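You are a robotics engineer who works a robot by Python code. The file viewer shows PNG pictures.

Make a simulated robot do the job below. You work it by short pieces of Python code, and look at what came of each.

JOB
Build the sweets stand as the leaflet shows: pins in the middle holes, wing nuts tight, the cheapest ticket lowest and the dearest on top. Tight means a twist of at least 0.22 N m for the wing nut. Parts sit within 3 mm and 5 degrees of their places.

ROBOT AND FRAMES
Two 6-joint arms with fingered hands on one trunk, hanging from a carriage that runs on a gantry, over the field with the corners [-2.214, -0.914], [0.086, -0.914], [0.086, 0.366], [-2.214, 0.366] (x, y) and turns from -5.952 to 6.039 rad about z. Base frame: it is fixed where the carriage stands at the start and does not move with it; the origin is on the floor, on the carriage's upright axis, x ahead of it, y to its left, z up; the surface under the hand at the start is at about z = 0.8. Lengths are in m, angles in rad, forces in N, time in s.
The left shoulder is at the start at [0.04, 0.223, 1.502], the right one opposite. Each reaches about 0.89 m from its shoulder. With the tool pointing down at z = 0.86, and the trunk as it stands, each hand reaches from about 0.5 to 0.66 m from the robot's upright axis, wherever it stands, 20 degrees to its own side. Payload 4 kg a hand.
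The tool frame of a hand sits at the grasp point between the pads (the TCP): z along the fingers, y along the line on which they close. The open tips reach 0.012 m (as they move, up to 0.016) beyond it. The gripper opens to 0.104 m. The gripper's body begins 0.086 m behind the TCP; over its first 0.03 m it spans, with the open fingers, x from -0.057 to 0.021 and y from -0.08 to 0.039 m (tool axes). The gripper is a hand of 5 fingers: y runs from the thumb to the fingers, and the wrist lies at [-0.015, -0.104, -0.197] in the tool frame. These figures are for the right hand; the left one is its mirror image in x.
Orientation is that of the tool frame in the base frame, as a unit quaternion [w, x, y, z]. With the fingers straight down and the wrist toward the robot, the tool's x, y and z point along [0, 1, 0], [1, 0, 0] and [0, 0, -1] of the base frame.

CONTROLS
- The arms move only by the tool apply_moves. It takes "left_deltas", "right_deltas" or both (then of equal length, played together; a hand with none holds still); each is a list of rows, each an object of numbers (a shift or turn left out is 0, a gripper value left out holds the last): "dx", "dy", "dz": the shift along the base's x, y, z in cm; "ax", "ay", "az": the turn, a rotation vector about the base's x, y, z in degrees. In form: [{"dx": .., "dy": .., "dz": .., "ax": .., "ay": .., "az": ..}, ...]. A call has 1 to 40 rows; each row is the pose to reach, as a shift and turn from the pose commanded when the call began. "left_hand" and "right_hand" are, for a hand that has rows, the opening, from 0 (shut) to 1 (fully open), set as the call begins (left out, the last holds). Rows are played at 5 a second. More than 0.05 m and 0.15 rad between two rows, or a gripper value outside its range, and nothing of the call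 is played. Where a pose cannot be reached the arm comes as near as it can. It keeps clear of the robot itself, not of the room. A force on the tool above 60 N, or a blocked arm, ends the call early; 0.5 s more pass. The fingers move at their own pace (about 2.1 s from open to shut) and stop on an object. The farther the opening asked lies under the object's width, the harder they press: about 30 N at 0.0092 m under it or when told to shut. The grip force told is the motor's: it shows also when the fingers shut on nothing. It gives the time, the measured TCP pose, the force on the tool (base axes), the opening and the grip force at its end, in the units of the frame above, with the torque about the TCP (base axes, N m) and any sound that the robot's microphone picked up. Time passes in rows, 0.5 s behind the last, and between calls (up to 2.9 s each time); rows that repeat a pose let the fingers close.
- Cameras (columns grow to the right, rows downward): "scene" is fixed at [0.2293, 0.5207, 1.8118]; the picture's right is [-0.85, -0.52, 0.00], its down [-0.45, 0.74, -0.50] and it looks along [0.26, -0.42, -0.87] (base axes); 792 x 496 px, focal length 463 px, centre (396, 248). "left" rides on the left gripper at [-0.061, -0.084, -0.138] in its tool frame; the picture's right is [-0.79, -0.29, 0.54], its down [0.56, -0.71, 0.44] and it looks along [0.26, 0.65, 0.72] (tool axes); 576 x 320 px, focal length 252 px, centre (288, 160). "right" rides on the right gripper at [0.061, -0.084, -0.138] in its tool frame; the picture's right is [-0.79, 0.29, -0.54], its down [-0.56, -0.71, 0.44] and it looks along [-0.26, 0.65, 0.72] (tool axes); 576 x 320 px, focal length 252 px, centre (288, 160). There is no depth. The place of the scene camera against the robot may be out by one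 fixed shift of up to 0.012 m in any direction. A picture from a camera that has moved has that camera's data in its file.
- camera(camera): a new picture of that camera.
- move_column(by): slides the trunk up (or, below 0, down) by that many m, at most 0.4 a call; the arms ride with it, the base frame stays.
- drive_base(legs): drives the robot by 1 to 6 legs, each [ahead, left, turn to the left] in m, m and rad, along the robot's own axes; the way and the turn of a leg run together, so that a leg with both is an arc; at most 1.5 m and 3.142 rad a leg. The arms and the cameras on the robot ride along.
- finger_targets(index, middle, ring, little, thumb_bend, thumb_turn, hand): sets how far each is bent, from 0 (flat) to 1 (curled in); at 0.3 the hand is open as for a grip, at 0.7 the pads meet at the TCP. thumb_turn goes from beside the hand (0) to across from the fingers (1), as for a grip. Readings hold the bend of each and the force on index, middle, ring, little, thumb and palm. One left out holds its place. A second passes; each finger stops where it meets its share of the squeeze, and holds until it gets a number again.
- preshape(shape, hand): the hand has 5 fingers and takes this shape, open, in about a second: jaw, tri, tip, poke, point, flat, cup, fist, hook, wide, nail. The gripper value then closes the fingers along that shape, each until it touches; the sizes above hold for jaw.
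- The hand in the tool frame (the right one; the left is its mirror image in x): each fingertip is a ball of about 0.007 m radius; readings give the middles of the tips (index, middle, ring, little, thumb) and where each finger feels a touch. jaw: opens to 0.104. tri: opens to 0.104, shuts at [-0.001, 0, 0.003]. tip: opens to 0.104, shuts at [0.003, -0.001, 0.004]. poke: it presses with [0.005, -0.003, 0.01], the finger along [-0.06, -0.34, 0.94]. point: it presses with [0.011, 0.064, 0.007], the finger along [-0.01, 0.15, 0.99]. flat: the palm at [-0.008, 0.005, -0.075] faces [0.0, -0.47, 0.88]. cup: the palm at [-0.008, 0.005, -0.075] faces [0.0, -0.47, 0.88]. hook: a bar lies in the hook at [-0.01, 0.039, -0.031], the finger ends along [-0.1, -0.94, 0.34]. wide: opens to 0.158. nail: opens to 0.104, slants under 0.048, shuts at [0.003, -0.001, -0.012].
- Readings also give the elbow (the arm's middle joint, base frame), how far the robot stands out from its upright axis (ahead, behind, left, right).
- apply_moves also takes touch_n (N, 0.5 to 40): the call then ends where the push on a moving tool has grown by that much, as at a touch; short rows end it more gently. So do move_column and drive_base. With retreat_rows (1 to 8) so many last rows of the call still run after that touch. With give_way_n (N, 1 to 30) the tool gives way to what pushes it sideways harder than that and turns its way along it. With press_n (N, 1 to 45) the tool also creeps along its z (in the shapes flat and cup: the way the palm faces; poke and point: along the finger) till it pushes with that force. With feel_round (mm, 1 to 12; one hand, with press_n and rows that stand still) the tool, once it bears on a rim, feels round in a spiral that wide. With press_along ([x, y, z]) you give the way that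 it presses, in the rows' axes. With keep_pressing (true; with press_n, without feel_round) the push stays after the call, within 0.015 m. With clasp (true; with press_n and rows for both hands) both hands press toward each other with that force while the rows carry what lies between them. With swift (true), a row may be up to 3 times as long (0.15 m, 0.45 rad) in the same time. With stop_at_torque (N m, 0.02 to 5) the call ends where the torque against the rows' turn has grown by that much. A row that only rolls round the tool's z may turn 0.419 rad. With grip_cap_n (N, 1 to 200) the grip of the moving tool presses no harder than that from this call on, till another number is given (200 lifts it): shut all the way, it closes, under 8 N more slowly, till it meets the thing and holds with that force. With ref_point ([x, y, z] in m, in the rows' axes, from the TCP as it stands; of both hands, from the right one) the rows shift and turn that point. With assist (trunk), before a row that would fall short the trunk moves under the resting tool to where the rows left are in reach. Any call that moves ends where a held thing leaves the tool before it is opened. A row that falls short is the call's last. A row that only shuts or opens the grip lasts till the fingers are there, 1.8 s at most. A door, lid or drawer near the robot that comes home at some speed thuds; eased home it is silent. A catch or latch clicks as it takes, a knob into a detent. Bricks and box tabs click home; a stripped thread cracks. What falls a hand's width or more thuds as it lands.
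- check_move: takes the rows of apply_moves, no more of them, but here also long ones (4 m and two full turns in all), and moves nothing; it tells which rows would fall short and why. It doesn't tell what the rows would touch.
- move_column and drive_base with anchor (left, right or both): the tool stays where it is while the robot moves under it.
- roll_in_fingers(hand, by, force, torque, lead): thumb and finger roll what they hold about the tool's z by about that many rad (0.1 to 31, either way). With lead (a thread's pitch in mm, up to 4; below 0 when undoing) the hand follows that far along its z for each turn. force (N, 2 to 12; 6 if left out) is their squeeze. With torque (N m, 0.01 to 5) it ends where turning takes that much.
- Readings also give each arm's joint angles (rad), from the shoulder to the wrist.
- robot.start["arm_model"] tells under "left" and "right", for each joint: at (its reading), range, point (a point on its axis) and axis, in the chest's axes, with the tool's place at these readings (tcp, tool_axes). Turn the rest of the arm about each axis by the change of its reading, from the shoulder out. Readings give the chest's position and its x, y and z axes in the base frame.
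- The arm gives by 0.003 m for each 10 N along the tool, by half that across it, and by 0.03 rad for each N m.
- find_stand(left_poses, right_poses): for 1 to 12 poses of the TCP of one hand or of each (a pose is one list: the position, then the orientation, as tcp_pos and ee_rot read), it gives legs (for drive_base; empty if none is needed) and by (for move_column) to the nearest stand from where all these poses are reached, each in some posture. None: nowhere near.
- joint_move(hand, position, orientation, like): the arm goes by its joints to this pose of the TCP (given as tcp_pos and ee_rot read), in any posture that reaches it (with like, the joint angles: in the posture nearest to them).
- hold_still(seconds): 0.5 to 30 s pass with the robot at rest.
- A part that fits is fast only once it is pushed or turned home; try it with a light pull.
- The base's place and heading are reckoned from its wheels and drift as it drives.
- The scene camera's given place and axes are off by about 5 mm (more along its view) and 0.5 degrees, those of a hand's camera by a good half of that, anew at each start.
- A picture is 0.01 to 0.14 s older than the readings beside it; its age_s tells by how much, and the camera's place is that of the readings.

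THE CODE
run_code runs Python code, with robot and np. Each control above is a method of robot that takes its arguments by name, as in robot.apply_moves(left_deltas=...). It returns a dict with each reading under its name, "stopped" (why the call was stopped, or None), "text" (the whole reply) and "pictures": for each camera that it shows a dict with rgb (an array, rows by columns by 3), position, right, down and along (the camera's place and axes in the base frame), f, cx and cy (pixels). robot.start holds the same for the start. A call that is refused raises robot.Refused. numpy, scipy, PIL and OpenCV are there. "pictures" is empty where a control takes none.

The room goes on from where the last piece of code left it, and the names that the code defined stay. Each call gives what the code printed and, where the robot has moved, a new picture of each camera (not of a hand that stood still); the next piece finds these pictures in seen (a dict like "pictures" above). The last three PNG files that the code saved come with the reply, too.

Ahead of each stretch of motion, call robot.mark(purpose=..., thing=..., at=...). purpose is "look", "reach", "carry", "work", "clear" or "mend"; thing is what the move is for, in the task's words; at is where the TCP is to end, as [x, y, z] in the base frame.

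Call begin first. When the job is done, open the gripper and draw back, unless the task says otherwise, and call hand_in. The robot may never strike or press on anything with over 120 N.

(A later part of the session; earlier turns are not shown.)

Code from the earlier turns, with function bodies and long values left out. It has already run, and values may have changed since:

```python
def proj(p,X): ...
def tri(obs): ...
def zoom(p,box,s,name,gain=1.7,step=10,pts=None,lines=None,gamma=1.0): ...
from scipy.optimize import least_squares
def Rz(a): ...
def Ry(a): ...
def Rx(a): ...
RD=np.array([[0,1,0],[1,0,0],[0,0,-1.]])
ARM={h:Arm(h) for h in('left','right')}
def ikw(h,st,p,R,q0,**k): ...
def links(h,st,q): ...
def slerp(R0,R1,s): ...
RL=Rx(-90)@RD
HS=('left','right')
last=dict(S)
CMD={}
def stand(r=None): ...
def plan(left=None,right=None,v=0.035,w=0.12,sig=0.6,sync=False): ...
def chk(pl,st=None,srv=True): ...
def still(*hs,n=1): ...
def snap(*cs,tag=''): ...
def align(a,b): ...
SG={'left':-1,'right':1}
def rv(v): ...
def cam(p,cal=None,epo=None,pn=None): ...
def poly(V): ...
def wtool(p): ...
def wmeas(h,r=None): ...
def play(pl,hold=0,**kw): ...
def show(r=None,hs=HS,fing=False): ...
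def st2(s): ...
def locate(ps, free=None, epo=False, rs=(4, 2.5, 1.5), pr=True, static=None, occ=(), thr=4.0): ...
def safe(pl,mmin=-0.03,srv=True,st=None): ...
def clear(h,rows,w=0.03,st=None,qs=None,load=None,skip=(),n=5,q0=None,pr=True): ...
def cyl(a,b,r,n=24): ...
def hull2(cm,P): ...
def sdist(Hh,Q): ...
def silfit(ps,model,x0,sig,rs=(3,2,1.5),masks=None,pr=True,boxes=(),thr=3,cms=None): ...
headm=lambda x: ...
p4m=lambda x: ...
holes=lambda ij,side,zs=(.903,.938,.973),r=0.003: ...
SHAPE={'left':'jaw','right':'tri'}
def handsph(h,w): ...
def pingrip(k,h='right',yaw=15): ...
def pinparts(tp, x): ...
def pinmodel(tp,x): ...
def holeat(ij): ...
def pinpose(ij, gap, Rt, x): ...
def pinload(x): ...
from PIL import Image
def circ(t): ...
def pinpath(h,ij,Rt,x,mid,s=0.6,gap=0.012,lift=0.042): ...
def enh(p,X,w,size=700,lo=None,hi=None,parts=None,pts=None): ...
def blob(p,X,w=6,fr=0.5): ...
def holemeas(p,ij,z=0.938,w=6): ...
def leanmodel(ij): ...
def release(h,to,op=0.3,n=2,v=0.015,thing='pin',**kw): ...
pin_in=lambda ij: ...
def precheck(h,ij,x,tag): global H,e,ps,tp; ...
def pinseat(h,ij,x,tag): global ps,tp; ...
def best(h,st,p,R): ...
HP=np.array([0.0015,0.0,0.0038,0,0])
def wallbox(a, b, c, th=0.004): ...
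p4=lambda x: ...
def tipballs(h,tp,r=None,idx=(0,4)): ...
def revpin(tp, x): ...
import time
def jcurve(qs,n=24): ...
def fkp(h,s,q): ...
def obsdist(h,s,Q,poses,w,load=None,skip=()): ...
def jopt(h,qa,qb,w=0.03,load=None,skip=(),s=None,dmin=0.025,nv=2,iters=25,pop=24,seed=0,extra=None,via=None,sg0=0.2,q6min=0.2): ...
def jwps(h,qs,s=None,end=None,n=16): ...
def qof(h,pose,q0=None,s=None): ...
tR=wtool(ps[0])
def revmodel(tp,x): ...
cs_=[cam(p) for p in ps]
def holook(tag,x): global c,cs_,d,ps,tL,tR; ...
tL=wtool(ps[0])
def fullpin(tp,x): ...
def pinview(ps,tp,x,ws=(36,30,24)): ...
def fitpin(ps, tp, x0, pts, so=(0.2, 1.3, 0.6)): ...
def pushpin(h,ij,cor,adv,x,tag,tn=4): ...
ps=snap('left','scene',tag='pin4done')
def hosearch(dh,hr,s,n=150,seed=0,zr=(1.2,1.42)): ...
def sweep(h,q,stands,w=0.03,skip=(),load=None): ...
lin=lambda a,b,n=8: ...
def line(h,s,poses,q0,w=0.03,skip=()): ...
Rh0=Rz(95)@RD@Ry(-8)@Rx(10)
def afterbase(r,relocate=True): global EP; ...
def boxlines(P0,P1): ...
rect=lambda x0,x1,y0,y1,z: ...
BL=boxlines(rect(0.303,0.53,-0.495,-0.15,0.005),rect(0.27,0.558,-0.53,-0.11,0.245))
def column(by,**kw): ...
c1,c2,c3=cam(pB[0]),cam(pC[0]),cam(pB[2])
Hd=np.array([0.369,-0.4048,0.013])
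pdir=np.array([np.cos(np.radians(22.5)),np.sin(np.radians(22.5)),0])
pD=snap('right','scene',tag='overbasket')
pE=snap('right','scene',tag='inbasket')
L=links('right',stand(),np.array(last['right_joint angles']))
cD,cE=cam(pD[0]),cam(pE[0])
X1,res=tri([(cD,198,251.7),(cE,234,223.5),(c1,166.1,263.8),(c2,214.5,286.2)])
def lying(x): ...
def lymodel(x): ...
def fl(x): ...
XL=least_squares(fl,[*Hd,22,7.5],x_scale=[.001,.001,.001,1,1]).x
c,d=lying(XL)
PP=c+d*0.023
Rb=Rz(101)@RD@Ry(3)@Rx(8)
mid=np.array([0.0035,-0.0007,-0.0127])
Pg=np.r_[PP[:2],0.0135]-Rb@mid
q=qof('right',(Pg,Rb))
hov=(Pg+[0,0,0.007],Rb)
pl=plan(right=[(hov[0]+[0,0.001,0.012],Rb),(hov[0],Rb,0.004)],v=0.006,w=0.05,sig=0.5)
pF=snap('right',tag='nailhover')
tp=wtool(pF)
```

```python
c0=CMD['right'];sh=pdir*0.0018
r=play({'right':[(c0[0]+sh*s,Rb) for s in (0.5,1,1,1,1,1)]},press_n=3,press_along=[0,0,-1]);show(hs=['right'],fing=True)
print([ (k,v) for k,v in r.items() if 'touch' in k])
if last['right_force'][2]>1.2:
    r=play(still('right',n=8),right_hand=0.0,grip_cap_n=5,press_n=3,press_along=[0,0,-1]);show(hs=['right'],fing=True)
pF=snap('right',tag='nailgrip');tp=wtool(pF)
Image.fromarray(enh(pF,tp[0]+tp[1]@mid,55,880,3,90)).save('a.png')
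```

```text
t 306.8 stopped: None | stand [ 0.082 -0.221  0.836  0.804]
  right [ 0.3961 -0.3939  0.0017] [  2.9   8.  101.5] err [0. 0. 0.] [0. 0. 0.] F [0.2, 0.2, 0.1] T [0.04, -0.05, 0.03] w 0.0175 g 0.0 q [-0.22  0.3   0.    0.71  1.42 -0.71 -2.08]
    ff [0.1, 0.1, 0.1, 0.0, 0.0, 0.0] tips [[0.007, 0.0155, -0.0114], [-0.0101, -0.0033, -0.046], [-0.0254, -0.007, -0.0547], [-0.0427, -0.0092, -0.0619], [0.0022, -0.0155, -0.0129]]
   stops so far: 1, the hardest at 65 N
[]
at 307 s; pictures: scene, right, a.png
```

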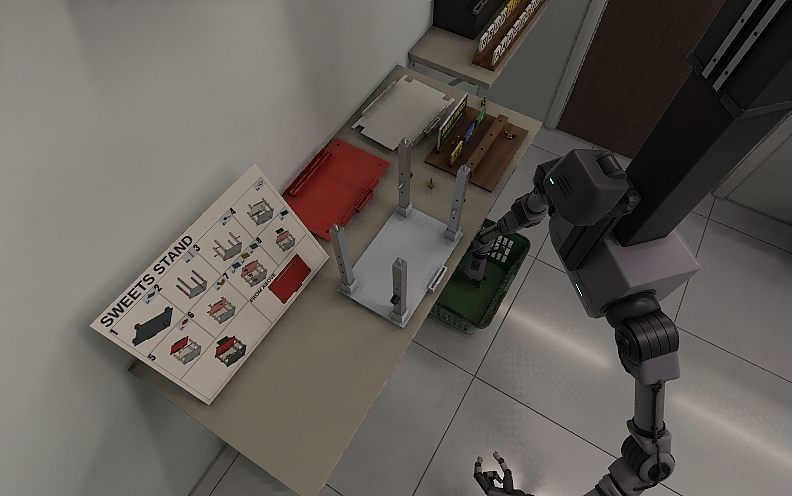

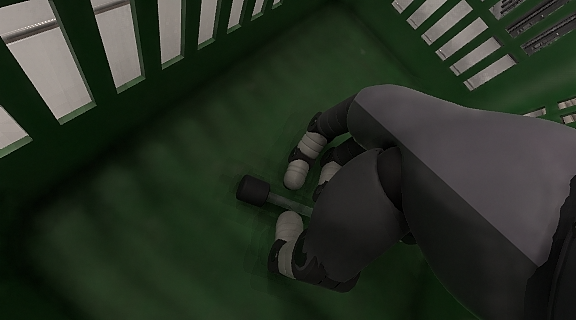

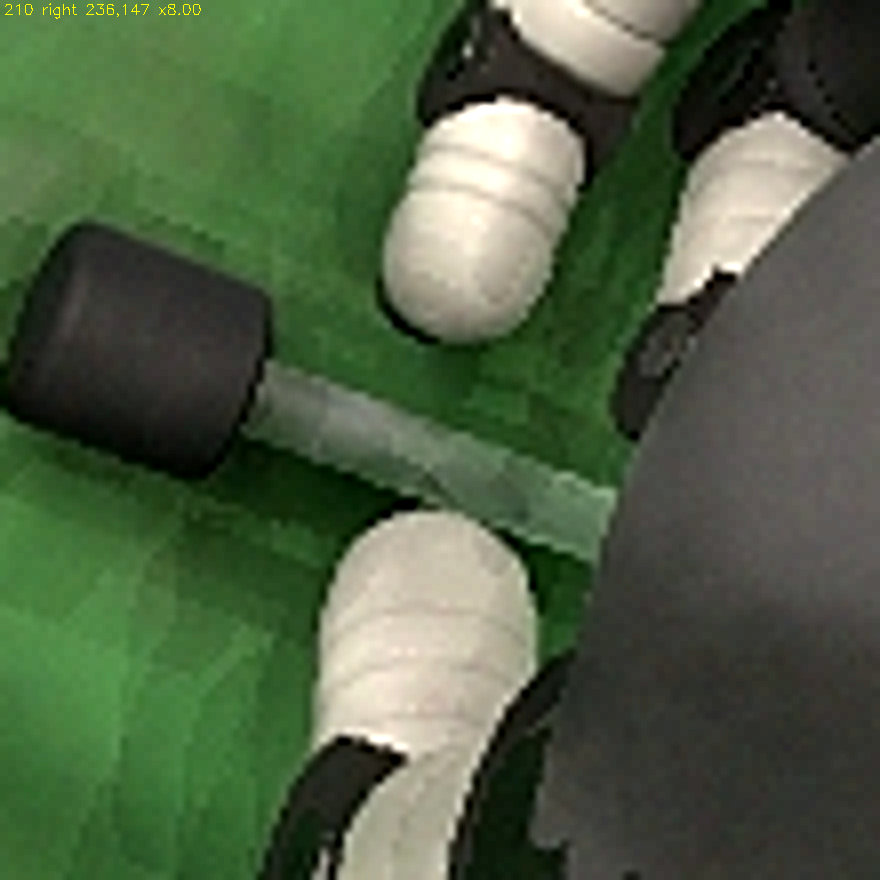

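```python
r=play(still('right',n=6),press_n=3,press_along=[0,0,-1]);show(hs=['right'],fing=True)
print([ (k,v) for k,v in r.items() if 'touch' in k or 'feel' in k])
if last['right_force'][2]>1.2 or last['right_finger forces'][0]>1:
    r=play(still('right',n=8),right_hand=0.0,grip_cap_n=5,press_n=3,press_along=[0,0,-1]);show(hs=['right'],fing=True)
pF=snap('right',tag='nailgrip');tp=wtool(pF)
Image.fromarray(enh(pF,tp[0]+tp[1]@mid,55,880,3,90)).save('a.png')
```

```text
t 308.3 stopped: None | stand [ 0.082 -0.221  0.836  0.804]
  right [ 0.3949 -0.3928  0.    ] [  3.    7.8 101.7] err [0. 0. 0.] [0. 0. 0.] F [-0.3, 1.6, 4.8] T [0.06, 0.02, 0.04] w 0.0166 g 0.1 q [-0.2   0.3   0.    0.68  1.44 -0.72 -2.11]
    ff [5.2, 0.0, 0.0, 0.0, 0.0, 0.1] tips [[0.0071, 0.0137, -0.0126], [-0.0101, -0.0033, -0.046], [-0.0254, -0.007, -0.0547], [-0.0427, -0.0092, -0.0619], [0.0022, -0.0155, -0.0129]]
   stops so far: 1, the hardest at 65 N
[('right_touch', [[0.0039, 0.0171, -0.0068], None, None, None, None])]
t 311.4 stopped: None | stand [ 0.082 -0.221  0.836  0.804]
  right [ 0.3951 -0.3938 -0.0022] [  3.    7.9 101.4] err [0. 0. 0.] [0. 0. 0.] F [-1.1, -0.6, 4.2] T [0.07, 0.06, 0.01] w 0.0034 g 5.1 q [-0.18  0.3   0.    0.65  1.45 -0.72 -2.13]
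    ff [8.3, 0.0, 0.0, 0.0, 4.4, 0.1] tips [[0.0069, 0.0045, -0.0125], [-0.01, -0.0034, -0.0578], [-0.0267, -0.0053, -0.0635], [-0.0429, -0.0075, -0.0689], [-0.0002, -0.0096, -0.0133]]
   stops so far: 1, the hardest at 65 N
at 311 s; pictures: scene, right, a.png
```

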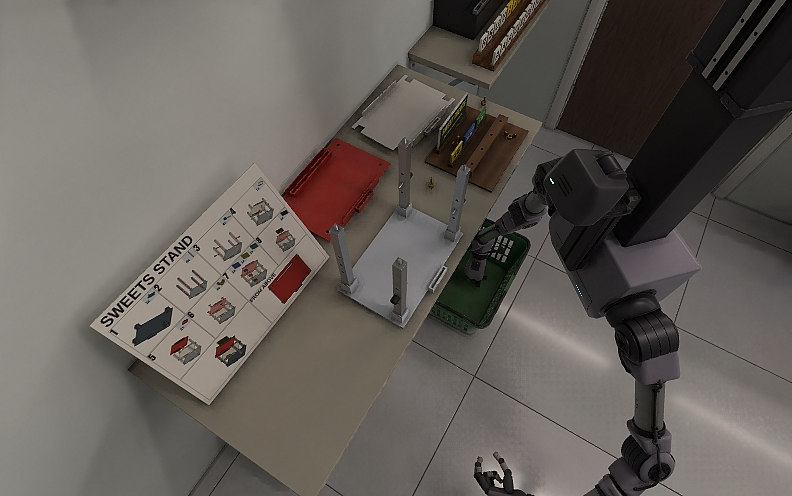

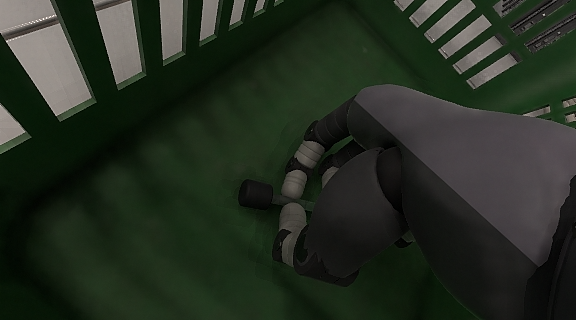

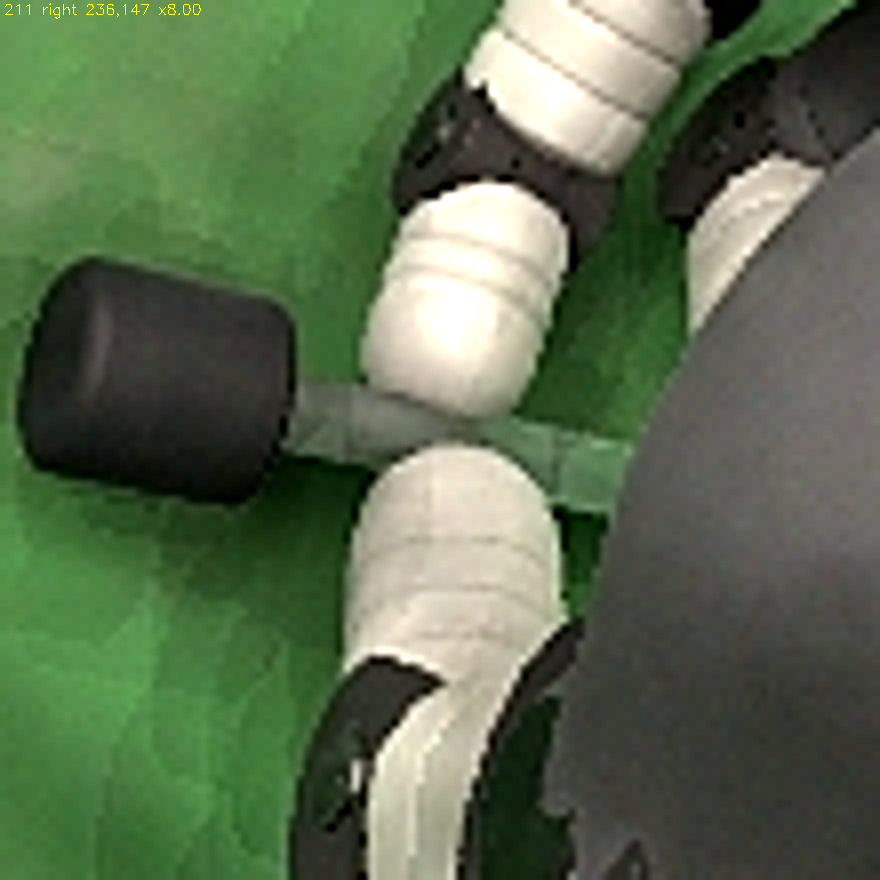

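```python
print(last.get('right_touch'))
c0=CMD['right']
pl={'right':[(c0[0]+[0,0.2*max(z-0.012,0),z],c0[1]) for z in (0.003,0.008,0.016,0.024,0.032,0.04,0.048,0.052)]}
r=play(safe(pl));show(hs=['right'],fing=True);print(last.get('right_touch'))
pF=snap('right',tag='naillift');tp=wtool(pF)
Image.fromarray(enh(pF,tp[0]+tp[1]@mid,55,880,3,90)).save('a.png')
```

```text
[[0.0044, 0.004, -0.0098], None, None, None, [0.0033, -0.0056, -0.0135]]
  right 8 rows m 0.41 |q6| 0.71 dq 0.10 end [-0.45  0.33  0.    1.2   1.18 -0.73 -1.68]
t 313.5 stopped: None | stand [ 0.082 -0.221  0.836  0.804]
  right [ 0.3947 -0.3866  0.0508] [  3.    8.  101.4] err [-0.4 -0.8  1. ] [-0.1 -0.   0. ] F [0.1, 0.1, -0.2] T [0.01, 0.01, 0.02] w 0.0026 g 5.4 q [-0.46  0.33  0.    1.2   1.18 -0.73 -1.69]
    ff [3.5, 0.0, 0.1, 0.0, 3.4, 0.0] tips [[0.0057, 0.0053, -0.0126], [-0.01, -0.0034, -0.0578], [-0.0267, -0.0053, -0.0635], [-0.0429, -0.0075, -0.0689], [0.0011, -0.0097, -0.0136]]
   stops so far: 1, the hardest at 65 N
[[0.0048, 0.0012, -0.0139], None, None, None, [0.0034, -0.0041, -0.0129]]
at 313 s; pictures: scene, right, a.png
```

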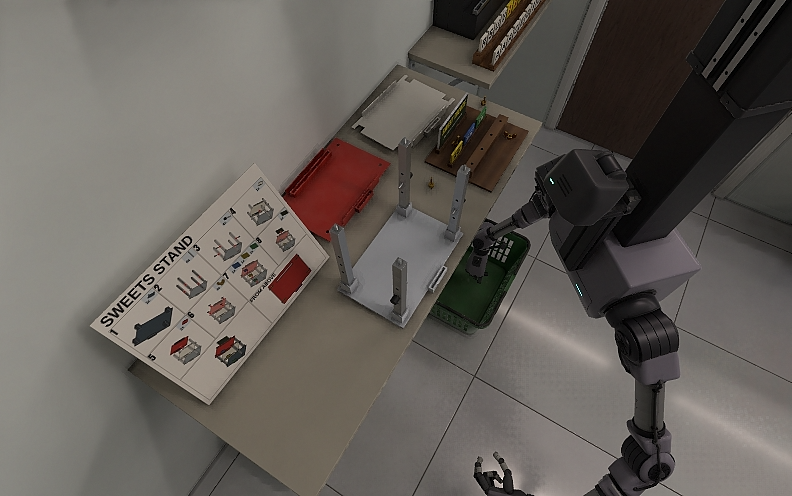

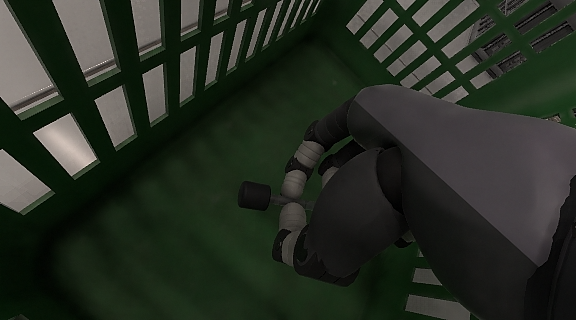

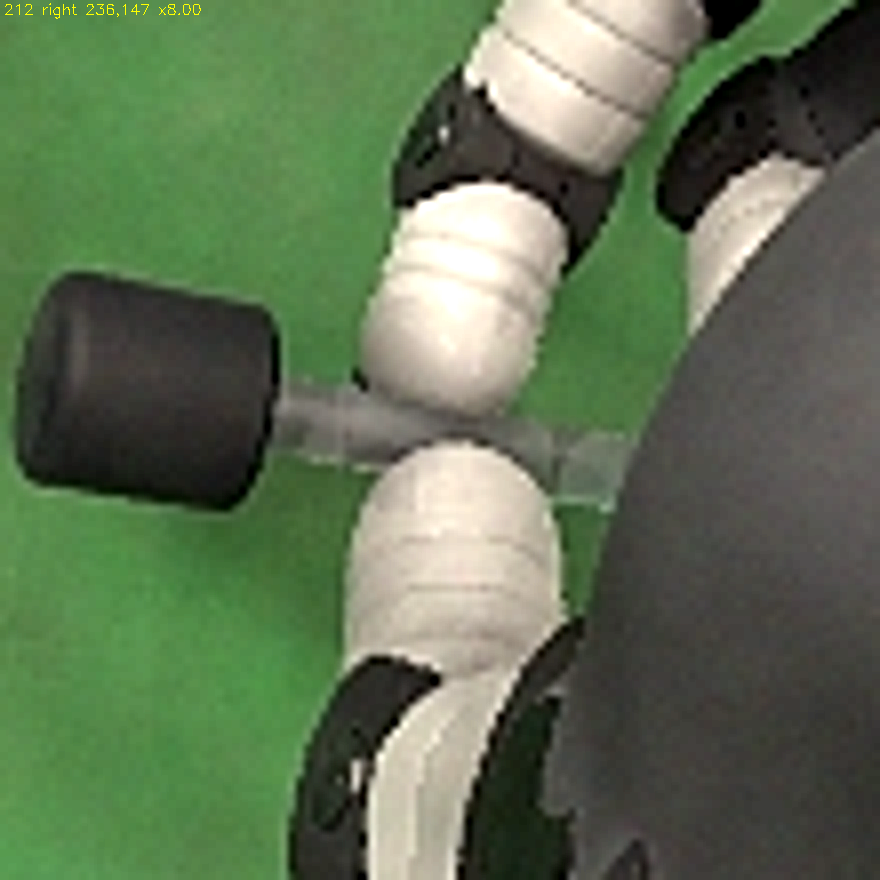

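```python
def shaftfit(p,uv,c0=np.array([0.004,-0.0016,-0.0133]),d0=np.array([0.96,-0.28,0.0])):
    tp=wtool(p);cm=cam(p)
    def g(x):
        d=d0+[0,x[1],x[2]];d/=np.linalg.norm(d);return c0+d*x[0],d
    def f(x):
        c,d=g(x);return list((proj(cm,tp[0]+tp[1]@c)-uv)/0.4)+[x[1]/0.05,x[2]/0.3]
    x=least_squares(f,[0.024,0,0],x_scale=[.001,.02,.02]).x;return g(x),x
(hr,dh),x=shaftfit(pF,np.array([236+148/8,147+390/8]));print(hr,dh,x)
def rpin(tp,hr,dh):
    c=tp[0]+tp[1]@hr;d=-tp[1]@dh;return [cyl(c-d*0.0075,c+d*0.0075,0.0075),cyl(c+d*0.0075,c+d*0.045,0.0025,16)]
Image.fromarray(enh(pF,tp[0]+tp[1]@mid,55,880,3,90,rpin(tp,hr,dh))).save('a.png')
def hoopt(dh,hr,s,R0,t0,seed=0,iters=25,C0=None):
    rs=np.random.RandomState(seed);C0=np.array([0.47,s[1],1.16]) if C0 is None else C0
    Q={'r':np.array([0.0,0.0,0,1.8,0.8,-1.2,-0.3]),'l':np.array([0.0,0.0,0,1.8,0.8,-1.2,0.3])}
    def ev(x):
        C_=C0+x[:3]*0.1;Rr=rv(x[3:6])@R0;pr=C_-Rr@hr;dl=-(Rr@dh);Rl=align([0,-1,0],dl)@Ry(t0+np.degrees(x[6]))@RL;pl_=C_-Rl@HP[:3]
        q,e=ikw('right',s,pr,Rr,Q['r']);ql,el=ikw('left',s,pl_,Rl,Q['l'])
        m=min(ARM['right'].margin(q),ARM['left'].margin(ql),-q[5]-0.3,-ql[5]-0.3);d=min(obsdist('right',s,[q],[(pr,Rr)],0.005)[0],obsdist('left',s,[ql],[(pl_,Rl)],0.03)[0])
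        c=-min(m,0.15)+20*(e+el)+10*max(0.025-d,0)+2*max(0.43-C_[0],0)+0.1*C_[2]+0.01*np.linalg.norm(x[3:])
        return c,m,d,C_,(pr,Rr),(pl_,Rl),q,ql
    mu=np.zeros(7);sg=np.full(7,0.35);bb=ev(mu);bx=mu
    for it in range(iters):
        X=mu+sg*rs.randn(14,7);E_=[ev(x) for x in X];o=np.argsort([e[0] for e in E_])[:4]
        if E_[o[0]][0]<bb[0]:bb,bx=E_[o[0]],X[o[0]];Q['r'],Q['l']=bb[6],bb[7]
        E=np.vstack([X[o],bx]);sg=0.7*sg+0.3*np.sqrt(((E-mu)**2).mean(0));mu=E.mean(0)
    print('m %.2f d %.3f'%bb[1:3],np.round(bb[3],3),'zR',np.round(bb[4][1][:,2],2),'zL',np.round(bb[5][1][:,2],2),np.round(bb[6],2),np.round(bb[7],2));return bb
t0=time.time();BB={}
for z in (1.431,1.6):
    for nm,R0 in (('down',Rz(10)@Rx(45)@RD),('fwd',Rz(45)@Ry(-50)@Rx(15)@RD)):
        BB[z,nm]=hoopt(dh,hr,[0.078,0.07,z,0.0],R0,0)
print(time.time()-t0)
```

```text
[ 0.0253 -0.0081 -0.0078] [ 0.928  -0.2847  0.2405] [ 0.023  -0.0146  0.2488]
m -0.76 d 0.025 [0.53  0.087 1.096] zR [ 0.52  0.83 -0.21] zL [-0.12 -0.44 -0.89] [-0.37 -0.39  0.    1.82 -2.27  0.46 -2.89] [ 0.22 -0.29  0.    2.03  0.7  -1.81 -0.54]
m 0.13 d 0.028 [0.397 0.056 1.107] zR [ 0.77  0.63 -0.09] zL [ 0.43 -0.89  0.17] [-0.57 -0.07  0.    2.03  2.39 -0.88 -2.14] [-0.33 -0.07  0.    1.7   2.42 -1.39 -1.99]
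m 0.16 d 0.026 [0.431 0.041 1.131] zR [ 0.48  0.77 -0.43] zL [ 0.6  -0.78 -0.16] [-0.39  0.01  0.    1.75  1.99 -0.73 -1.48] [-0.19 -0.04  0.    1.45  2.01 -1.4  -2.55]
m 0.16 d 0.047 [0.433 0.075 1.17 ] zR [ 0.51  0.81 -0.28] zL [ 0.68 -0.73 -0.03] [-0.33 -0.04  0.    1.7   2.12 -0.92 -1.71] [-0.31 -0.04  0.    1.43  2.5  -1.25 -2.29]
63.30935263633728
at 313 s; pictures: a.png
```

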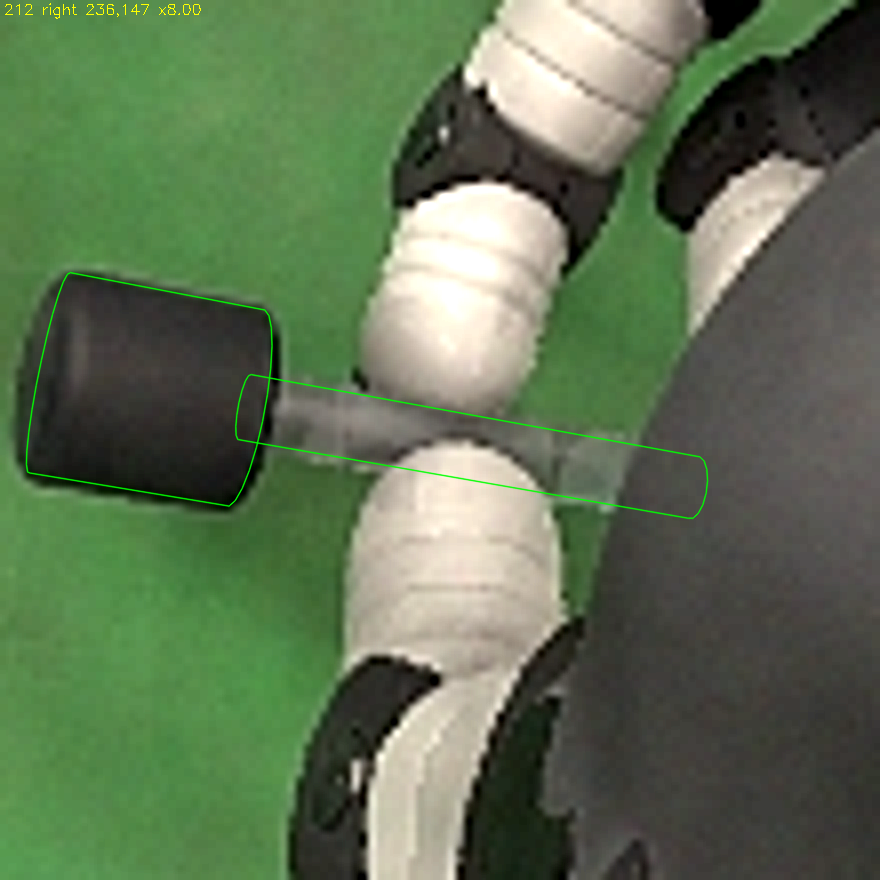

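```python
robot.mark(purpose='mend',thing='pin',at=[0.43,0.04,1.13])
r=column(0.2)
assert last['right_finger forces'][0]>1.5 and not r['stopped']
Pback=(np.array([0.245,-0.367,0.325]),Rh0)
pl=plan(right=[(np.array([0.36,-0.375,0.305]),slerp(CMD['right'][1],Rh0,0.5)),Pback],v=0.025,w=0.08);safe(pl)
assert clear('right',pl['right'],0.005,load=(np.array([hr]),np.array([0.012])))>0.02
r=play(pl);assert last['right_finger forces'][0]>1.5 and not r['stopped']
s1=stand();s2=list(s1);s2[2]+=0.4;assert sweep('right',np.array(last['right_joint angles']),lin(s1,s2),0.005)>0.03
r=column(0.4);show(hs=['right'],fing=True);print(last.get('right_touch'))
s3=[0.075,0.07,stand()[2],0.0]
sweep('right',np.array(last['right_joint angles']),lin(stand(),s3),0.005);sweep('left',np.array(last['left_joint angles']),lin(stand(),s3,12),0.03)
pG=snap('right','left','scene',tag='up')
Image.fromarray(enh(pG[0],wtool(pG[0])[0]+wtool(pG[0])[1]@mid,55,880,3,120,rpin(wtool(pG[0]),hr,dh))).save('a.png')
```

```text
t 316.5 stopped: None | stand [ 0.08  -0.222  1.034  0.804]
  left [0.0872 0.28   0.5432] [-86.4  15.   45.8] err [-1.2 -1.6 -1.8] [0. 0. 0.] F [0.1, -0.4, 0.7] T [0.0, 0.02, -0.02] w 0.0332 g 0.1 q [-0.16  0.72  0.    1.19  2.32 -1.17 -0.21]
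  right [ 0.3931 -0.3861  0.2519] [  3.    8.  101.4] err [-2.  -0.3  2.1] [-0.1 -0.   0. ] F [1.1, -0.4, -0.9] T [0.04, -0.01, -0.02] w 0.0026 g 4.7 q [-0.46  0.33  0.    1.22  1.18 -0.74 -1.67]
   stops so far: 1, the hardest at 65 N
  right 10 rows m 0.17 |q6| 0.45 dq 0.14 end [-0.93 -0.03  0.    1.72  0.62 -0.45 -1.43]
  clear right bk_near-hand0 61mm@6; bk_near-load0 67mm@5; bracket-hand39 68mm@0; table-arm15 69mm@0; bracket-arm21 80mm@0
  sweep right [0.074 0.128 0.15  0.123 0.109 0.11  0.106 0.103]
t 324.4 stopped: None | stand [ 0.08  -0.221  1.435  0.804]
  left [0.0895 0.2824 0.9462] [-86.4  15.   45.8] err [1.  0.8 1.2] [0. 0. 0.] F [-0.1, 0.4, 0.0] T [0.03, -0.03, -0.01] w 0.0332 g 0.0 q [-0.15  0.72  0.    1.18  2.32 -1.18 -0.21]
  right [ 0.2443 -0.3682  0.7236] [-8.3  9.9 93.6] err [-0.7 -1.2 -1.4] [-0.  -0.2  0. ] F [-0.8, 0.2, 0.3] T [-0.03, 0.01, -0.02] w 0.0022 g 5.2 q [-0.93 -0.03  0.    1.7   0.64 -0.44 -1.46]
   stops so far: 1, the hardest at 65 N
t 324.4 stopped: None | stand [ 0.08  -0.221  1.435  0.804]
  right [ 0.2443 -0.3682  0.7236] [-8.3  9.9 93.6] err [-0.7 -1.2 -1.4] [-0.  -0.2  0. ] F [-0.8, 0.2, 0.3] T [-0.03, 0.01, -0.02] w 0.0022 g 5.2 q [-0.93 -0.03  0.    1.7   0.64 -0.44 -1.46]
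    ff [3.4, 0.0, 0.0, 0.0, 3.4, 0.1] tips [[0.0057, 0.0053, -0.0126], [-0.01, -0.0034, -0.0578], [-0.0267, -0.0053, -0.0635], [-0.0429, -0.0075, -0.0689], [0.0011, -0.0097, -0.0136]]
   stops so far: 1, the hardest at 65 N
[[0.0052, 0.0008, -0.0116], None, None, None, [0.0031, -0.0035, -0.0133]]
  sweep right [0.103 0.118 0.134 0.153 0.173 0.195 0.219 0.243]
  sweep left [0.309 0.276 0.244 0.214 0.187 0.157 0.129 0.106 0.092 0.087 0.087 0.087]
at 324 s; pictures: scene, right, left, a.png
```

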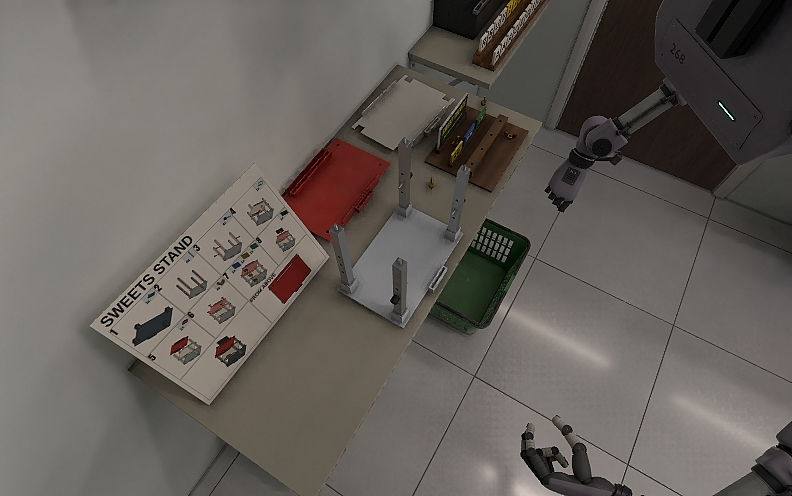

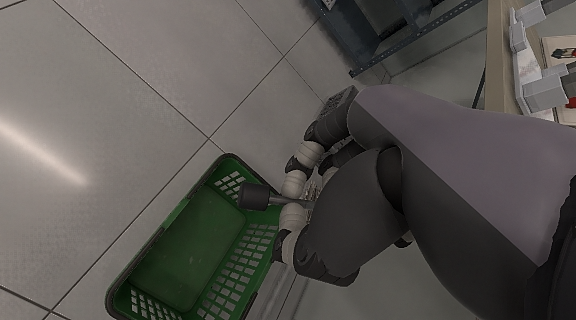

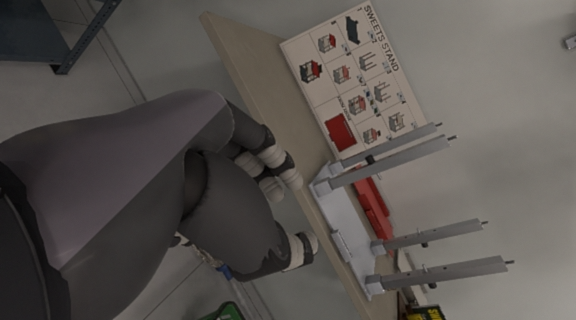

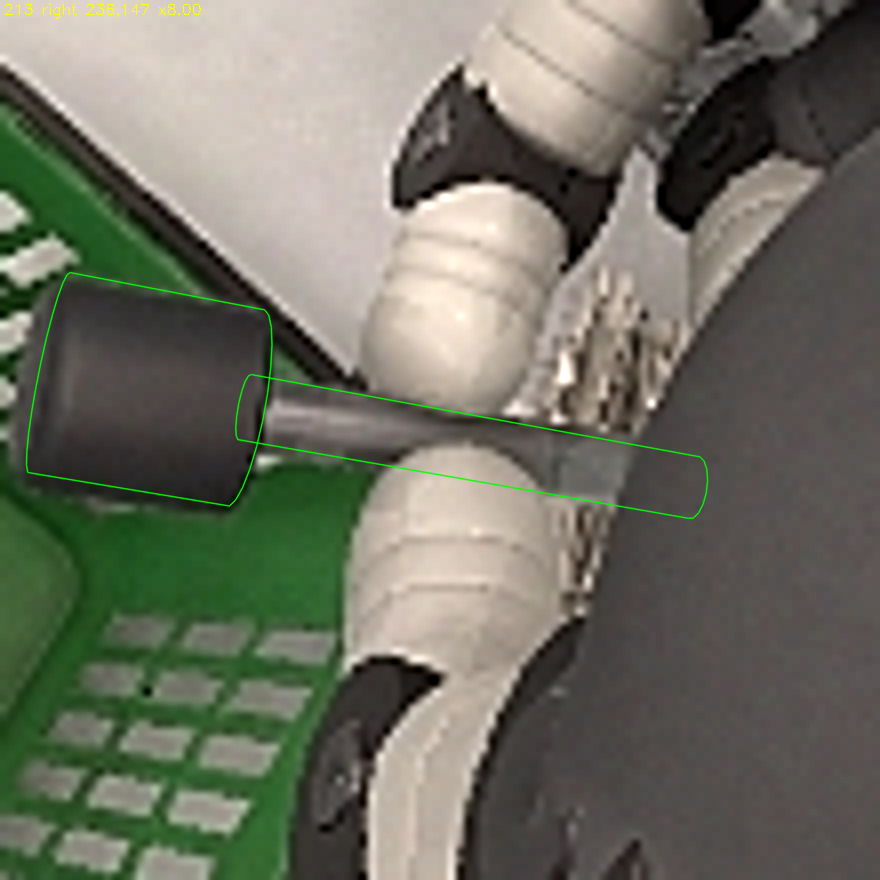

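```python
def drive_to(x,y,yaw,**kw):
    p=last['robot x, y, heading'];s=stand();th=yaw-s[3];d=np.array([x-s[0],y-s[1],0])
    v=Rz(-np.degrees(s[3]+th/2))@d/(np.sinc(th/2/np.pi));r=robot.drive_base(legs=[[float(v[0]),float(v[1]),float(th)]],**kw);afterbase(r);return r
r=drive_to(0.074,0.07,0.0);show(hs=['right'],fing=True)
pG=snap('right','left','scene',tag='back');locate(pG[:2],epo=True)
for h in HS:CMD[h]=wmeas(h)
for h,q in (('right',pG[0]),('left',pG[1])):print(h,wtool(q)[0]-CMD[h][0])
```

```text
t 327.2 stopped: None | stand [0.072 0.07  1.436 0.006]
  left [0.437  0.4179 0.9466] [-86.3  15.    0. ] err [0. 0. 0.] [0. 0. 0.] F [-0.4, -0.4, 0.0] T [-0.01, -0.01, -0.02] w 0.0332 g 0.0 q [-0.15  0.72  0.    1.19  2.32 -1.18 -0.21]
  right [ 0.0814 -0.1475  0.7238] [-8.2  9.9 48. ] err [0. 0. 0.] [0. 0. 0.] F [0.1, -0.3, 0.3] T [0.01, 0.03, 0.01] w 0.0022 g 5.0 q [-0.93 -0.03  0.    1.7   0.64 -0.44 -1.46]
   stops so far: 1, the hardest at 65 N
t 327.2 stopped: None | stand [0.072 0.07  1.436 0.006]
  right [ 0.0814 -0.1475  0.7238] [-8.2  9.9 48. ] err [0. 0. 0.] [0. 0. 0.] F [0.1, -0.3, 0.3] T [0.01, 0.03, 0.01] w 0.0022 g 5.0 q [-0.93 -0.03  0.    1.7   0.64 -0.44 -1.46]
    ff [3.3, 0.0, 0.1, 0.0, 3.4, 0.0] tips [[0.0057, 0.0053, -0.0126], [-0.01, -0.0034, -0.0578], [-0.0267, -0.0053, -0.0635], [-0.0429, -0.0075, -0.0689], [0.0011, -0.0097, -0.0136]]
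   stops so far: 1, the hardest at 65 N
Traceback (most recent call last):
  File "code152", line 5, in <module>
    pG=snap('right','left','scene',tag='back');locate(pG[:2],epo=True)
                                               ~~~~~~^^^^^^^^^^^^^^^^^
  File "code39", line 17, in locate
    ms={k:MOD[o[0]](o[1],DIMS[o[0]]) for k,o in OBJ.items() if o[2]<=p['i']<=o[3] and (static is None or k in static)};fr={k:free[k][0](X[k]) for k in X}
          ~~~~~~~~~^^^^^^^^^^^^^^^^^
  File "code25", line 7, in m_base
    def m_base(pose,d):return basemodel(pose,dict(px=d[0],py=d[1],pz=d[2],so=d[3],si=d[4],sz=d[5]))
                              ~~~~~~~~~^^^^^^^^^^^^^^^^^^^^^^^^^^^^^^^^^^^^^^^^^^^^^^^^^^^^^^^^^^^^
  File "code24", line 73, in basemodel
    o=rect(.07*i,.125*j,D['so'],D['so'],D['sz']);sg+=o+rect(.07*i,.125*j,D['si'],D['si'],D['sz'])+[(a,np.r_[a[:2],D['pz']+0.004]) for a,_ in o]
                                                                                                                                      ^^^
ValueError: too many values to unpack (expected 2)
at 327 s; pictures: scene, right, left
```

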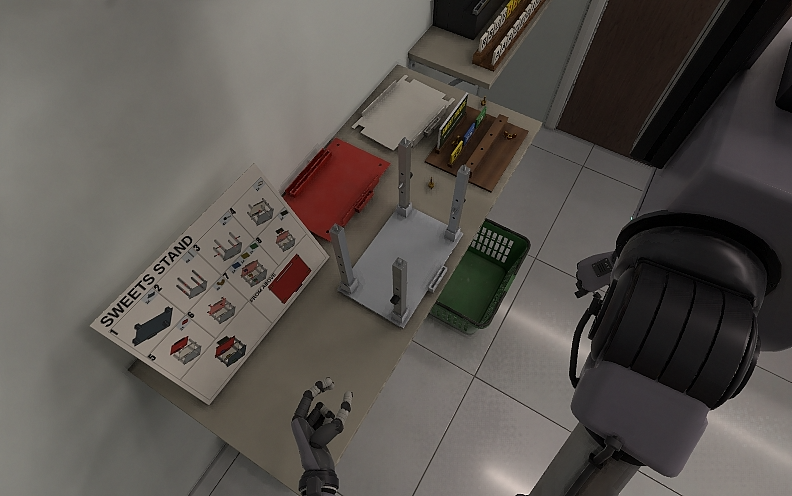

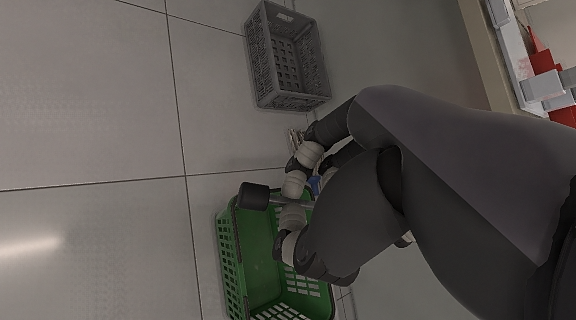

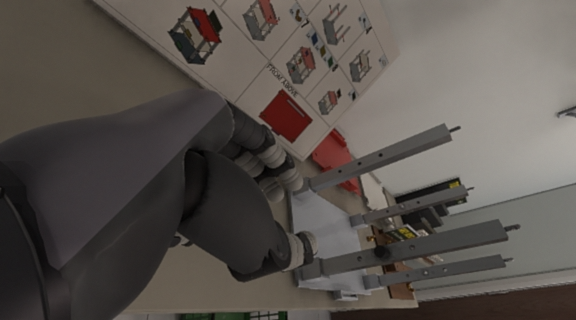

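```python
import linecache
rect4=rect;circum=circ
L_=linecache.getlines('code24');i=[k for k,l in enumerate(L_) if l.startswith('def rect(')][0];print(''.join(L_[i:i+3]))
j=i+1
while L_[j].startswith(' '):j+=1
exec(''.join(L_[i:j]))
def circ(cx,cy,r,z,n=6):return poly([[cx+r*np.cos(t),cy+r*np.sin(t),z] for t in np.arange(n)*2*np.pi/n])
locate(pG[:2],epo=True)
for h in HS:CMD[h]=wmeas(h)
for h,q in (('right',pG[0]),('left',pG[1])):print(h,wtool(q)[0]-CMD[h][0])
# pin in the right hand: silhouette fit
tp=wtool(pG[0])
def rmodel(x):
    d=np.array([1,x[1],x[2]]);d/=np.linalg.norm(d);c0=np.array([0.004,-0.0016+x[3],-0.013+x[4]]);return rpin(tp,c0+d*x[0],d)[:1]
xs=silfit([pG[0]],rmodel,[0.0235,-0.3,0.15,0,0],[.002,.1,.2,.0007,.0007],masks={pG[0]['i']:lambda uv:np.zeros(len(uv),bool)})
dh=np.array([1,xs[1],xs[2]]);dh/=np.linalg.norm(dh);hr=np.array([0.004,-0.0016+xs[3],-0.013+xs[4]])+dh*xs[0];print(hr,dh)
Image.fromarray(enh(pG[0],tp[0]+tp[1]@mid,55,880,3,120,rpin(tp,hr,dh))).save('a.png')
```

```text
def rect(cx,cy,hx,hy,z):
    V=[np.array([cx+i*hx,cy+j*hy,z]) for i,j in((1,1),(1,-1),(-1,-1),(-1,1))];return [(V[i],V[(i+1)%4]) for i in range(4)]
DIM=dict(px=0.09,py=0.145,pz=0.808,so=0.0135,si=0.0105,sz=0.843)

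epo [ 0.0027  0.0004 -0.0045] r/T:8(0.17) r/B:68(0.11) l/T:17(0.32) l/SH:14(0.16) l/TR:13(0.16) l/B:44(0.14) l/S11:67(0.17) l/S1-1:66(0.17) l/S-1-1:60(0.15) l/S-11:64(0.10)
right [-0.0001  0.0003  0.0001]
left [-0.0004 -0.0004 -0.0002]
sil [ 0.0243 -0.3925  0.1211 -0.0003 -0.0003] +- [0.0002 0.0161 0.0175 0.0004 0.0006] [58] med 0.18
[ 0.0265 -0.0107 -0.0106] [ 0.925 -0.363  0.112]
at 327 s; pictures: a.png
```

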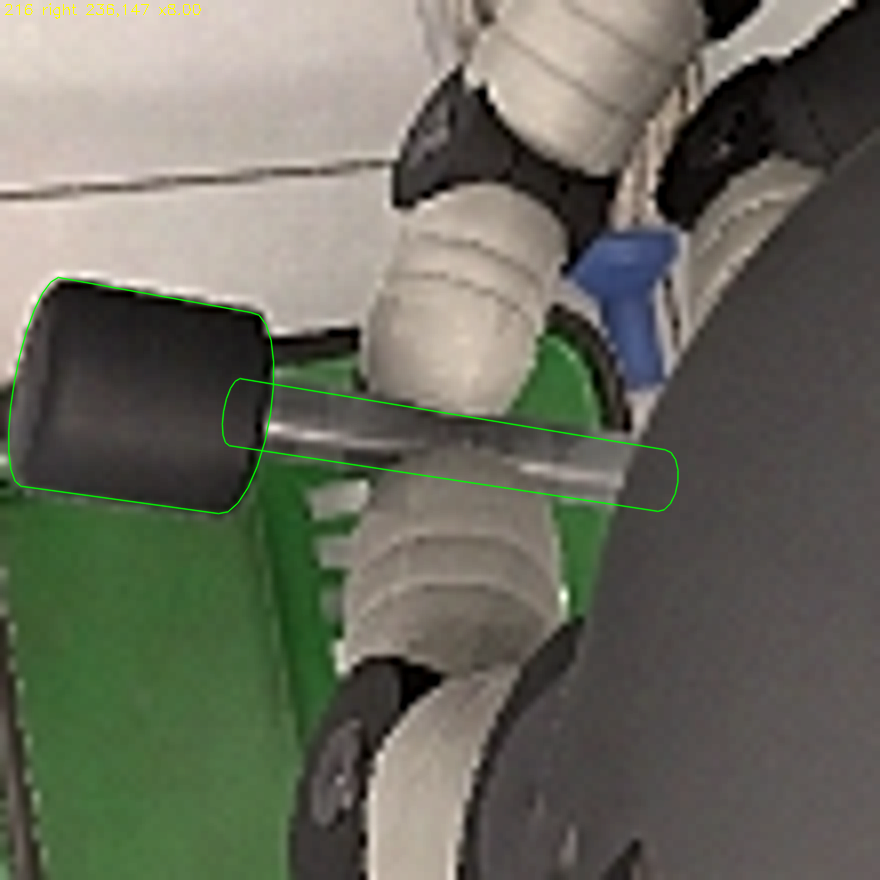

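```python
_handsph=handsph
def handsph(h,w):
    P,Rr=_handsph(h,w)
    if SHAPE[h]=='nail' and w<0.04:
        P=P.copy();o=0.007+w/2;sg=SG[h]
        P[0:4]=[[.006*sg,o,-.0126],[.007*sg,o+.018,-.018],[.008*sg,o+.026,-.03],[.009*sg,o+.028,-.045]]
        P[24:27]=[[.001*sg,-o,-.0133],[.001*sg,-o-.024,-.016],[.003*sg,-o-.034,-.04]]
    return P,Rr
def hh(pr,pl_,wr=0.003,wl=0.026):
    A,ra=handsph('right',wr);B,rb=handsph('left',wl);A=pr[0]+A@pr[1].T;B=pl_[0]+B@pl_[1].T
    return (np.linalg.norm(A[:,None]-B[None],axis=2)-ra[:,None]-rb[None]).min()
def hoopt(dh,hr,s,R0,t0,seed=0,iters=22,C0=None,qr0=None,ql0=None):
    rs=np.random.RandomState(seed);C0=np.array([0.44,s[1]-0.02,1.14]) if C0 is None else C0
    Q={'r':np.array(qr0),'l':np.array(ql0)}
    def ev(x):
        C_=C0+x[:3]*0.1;Rr=rv(x[3:6])@R0;pr=C_-Rr@hr;dl=-(Rr@dh);Rl=align([0,-1,0],dl)@Ry(t0+np.degrees(x[6]))@RL;pl_=C_-Rl@HP[:3]
        q,e=ikw('right',s,pr,Rr,Q['r']);ql,el=ikw('left',s,pl_,Rl,Q['l'])
        m=min(ARM['right'].margin(q),ARM['left'].margin(ql),-q[5]-0.3,-ql[5]-0.3);d=min(obsdist('right',s,[q],[(pr,Rr)],0.005)[0],obsdist('left',s,[ql],[(pl_,Rl)],0.03)[0]);dd=hh((pr,Rr),(pl_,Rl))
        c=-min(m,0.12)+20*(e+el)+10*max(0.022-d,0)+1*max(0.42-C_[0],0)+0.05*C_[2]+0.02*abs(ql[6])+20*max(0.004-dd,0)
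        return c,m,d,C_,(pr,Rr),(pl_,Rl),q,ql,dd
    mu=np.zeros(7);sg=np.full(7,0.3);bb=ev(mu);bx=mu
    for it in range(iters):
        X=mu+sg*rs.randn(14,7);E_=[ev(x) for x in X];o=np.argsort([e[0] for e in E_])[:4]
        if E_[o[0]][0]<bb[0]:bb,bx=E_[o[0]],X[o[0]];Q['r'],Q['l']=bb[6],bb[7]
        E=np.vstack([X[o],bx]);sg=0.7*sg+0.3*np.sqrt(((E-mu)**2).mean(0));mu=E.mean(0)
    print('m %.2f d %.3f'%bb[1:3],'hh %.3f'%bb[8],np.round(bb[3],3),'zR',np.round(bb[4][1][:,2],2),'zL',np.round(bb[5][1][:,2],2),np.round(bb[6],2),np.round(bb[7],2));return bb
b0=BB[1.431,'fwd'];b1=BB[1.6,'down'];B2={}
for z in (stand()[2],1.6):
    s=stand();s[2]=z
    B2[z,0]=hoopt(dh,hr,s,b0[4][1],-100,qr0=b0[6],ql0=b0[7])
    B2[z,1]=hoopt(dh,hr,s,b1[4][1],0,qr0=b1[6],ql0=[-0.2,0,0,1.9,1.5,-1.2,0])
```

```text
m 0.12 d 0.025 hh 0.012 [0.427 0.057 1.148] zR [ 0.68  0.73 -0.07] zL [ 0.65 -0.76  0.08] [-0.46 -0.08  0.    2.09  2.25 -0.77 -1.76] [-0.29 -0.03  0.    2.04  2.02 -1.33 -2.44]
m 0.13 d 0.024 hh 0.005 [0.408 0.082 1.088] zR [ 0.68  0.73 -0.1 ] zL [ 0.62 -0.68  0.39] [-0.41 -0.07  0.    1.92  2.22 -1.02 -2.08] [-0.18 -0.04  0.    1.39  2.54 -1.69 -2.68]
m 0.12 d 0.038 hh 0.005 [0.431 0.045 1.163] zR [ 0.69  0.7  -0.18] zL [ 0.54 -0.77 -0.33] [-0.41 -0.06  0.    1.59  2.6  -0.77 -1.9 ] [-0.31 -0.08  0.    1.74  1.89 -1.17 -2.04]
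m 0.13 d 0.043 hh 0.005 [0.427 0.051 1.152] zR [ 0.58  0.72 -0.38] zL [ 0.6  -0.76 -0.23] [-0.45 -0.07  0.    1.81  2.08 -0.62 -1.54] [-0.33 -0.07  0.    1.59  2.16 -1.13 -2.15]
at 327 s; pictures: none, as the robot has not moved
```

```python
bb=B2[stand()[2],0];Rho,Lho=bb[4],bb[5];Lpre=(Lho[0]-Lho[1][:,2]*0.04,Lho[1])
qLpre=qof('left',Lpre,bb[7]);LOADR=(np.array([hr,hr-dh*0.044]),np.array([0.011,0.004]))
qsR=jopt('right',qof('right',CMD['right']),bb[6],w=0.005,load=LOADR,dmin=0.04,iters=12)
qsL=jopt('left',qof('left',CMD['left']),qLpre,w=0.03,dmin=0.04,iters=12)
pl=plan(left=jwps('left',qsL,end=Lpre),right=jwps('right',qsR,end=Rho),v=0.04,w=0.13);chk(pl)
clear('left',pl['left'],0.03);clear('right',pl['right'],0.005,load=LOADR)
print(np.round([hh(a_,b_) for a_,b_ in zip(pl['right'],pl['left'])],3))
```

```text
jopt right cost 0.91 len 0.64 rot 1.92 slack 0.000 margin 0.12
  jopt left cost 0.83 len 0.43 rot 2.87 slack -0.000 margin 0.30
left 25 rows; err 0.000 min margin 0.31 min|q6| 1.19 max dq 0.13 end [-0.35  0.11  0.    2.08  2.16 -1.28 -2.5 ]
right 25 rows; err 0.000 min margin 0.12 min|q6| 0.42 max dq 0.10 end [-0.46 -0.08  0.    2.09  2.25 -0.77 -1.76]
every row is in reach
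left fingertips at the last pose, as now bent (base frame): [[0.381, 0.072, 1.153], [0.389, 0.081, 1.166], [0.375, 0.147, 1.152], [0.381, 0.16, 1.16], [0.41, 0.097, 1.126]]
right fingertips at the last pose, as now bent (base frame): [[0.441, 0.039, 1.158], [0.418, -0.004, 1.148], [0.425, -0.019, 1.141], [0.432, -0.033, 1.134], [0.439, 0.038, 1.141]]
  clear left post-11-hand27 37mm@24; table-hand23 88mm@0; pinNL-hand6 94mm@8; post-11-arm21 113mm@24; post-1-1-hand0 139mm@24
  clear right post-1-1-hand37 26mm@24; post-1-1-load1 94mm@21; post-1-1-arm21 95mm@24; pinNR-hand21 110mm@12; pinNR-load1 116mm@13
[0.606 0.586 0.548 0.511 0.475 0.443 0.412 0.381 0.352 0.325 0.299 0.274 0.248 0.22  0.193 0.165 0.139 0.115 0.095 0.077 0.065 0.055 0.05  0.045 0.044]
at 327 s; pictures: scene
```

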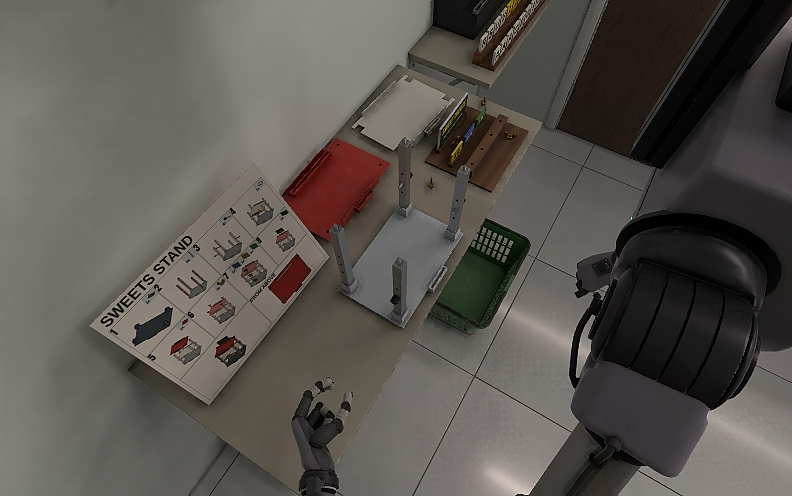

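```python
safe(pl);robot.mark(purpose='carry',thing='pin',at=list(Rho[0]))
r=play(pl,left_hand=0.27,hold=1);show(fing=True)
def holook2(tag):
    global ps,tR,tL,cs_,c,d
    ps=snap('right','left','scene',tag=tag);tR=wtool(ps[0]);tL=wtool(ps[1]);cs_=[cam(p) for p in ps]
    c=tR[0]+tR[1]@hr;d=-tR[1]@dh;print('head in left',tL[1].T@(c-tL[0]),tL[1].T@d,'L-cmd',tL[0]-CMD['left'][0])
    pp=rpin(tR,hr,dh)+tipballs('left',tL,idx=(0,1,4))
    Image.fromarray(np.vstack([np.hstack([enh(ps[0],c,45,520,5,120,P),enh(ps[1],c,36,520,5,120,P),enh(ps[2],c,24,520,5,130,P)]) for P in (None,pp)])).save('a.png')
holook2('hob1')
```

```text
left 25 rows m 0.31 |q6| 1.19 dq 0.13 end [-0.35  0.11  0.    2.08  2.16 -1.28 -2.5 ]
  right 25 rows m 0.12 |q6| 0.42 dq 0.10 end [-0.46 -0.08  0.    2.09  2.25 -0.77 -1.76]
t 332.6 stopped: None | stand [0.072 0.071 1.436 0.005]
  left [0.3981 0.0889 1.1421] [  95.9  -44.3 -143.3] err [ 0.  -0.8 -1.4] [0.2 0.  0.1] F [0.0, -0.8, -0.3] T [0.0, 0.05, 0.02] w 0.0287 g 0.0 q [-0.36  0.11  0.    2.08  2.15 -1.28 -2.51]
    ff [0.0, 0.0, 0.1, 0.0, 0.0, 0.0] tips [[-0.0071, 0.0218, 0.0042], [0.01, 0.021, 0.0044], [0.0263, -0.0072, -0.0557], [0.0419, -0.0095, -0.0614], [-0.0002, -0.0223, 0.0024]]
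  right [0.4534 0.0464 1.1492] [ 77.1 -72.4 -30.7] err [-2.1  0.7 -0.3] [-0.2 -0.1  0.1] F [0.0, 0.6, -0.6] T [-0.03, -0.01, -0.02] w 0.0022 g 5.0 q [-0.46 -0.08  0.    2.1   2.25 -0.78 -1.75]
    ff [3.3, 0.0, 0.0, 0.0, 3.5, 0.0] tips [[0.0057, 0.0053, -0.0126], [-0.01, -0.0034, -0.0578], [-0.0267, -0.0053, -0.0635], [-0.0429, -0.0075, -0.0689], [0.0002, -0.0101, -0.0131]]
   stops so far: 1, the hardest at 65 N
head in left [0.0023 0.0007 0.0413] [0.0034 0.0045 1.    ] L-cmd [-0.0001 -0.0011 -0.0013]
at 333 s; pictures: scene, right, left, a.png
```

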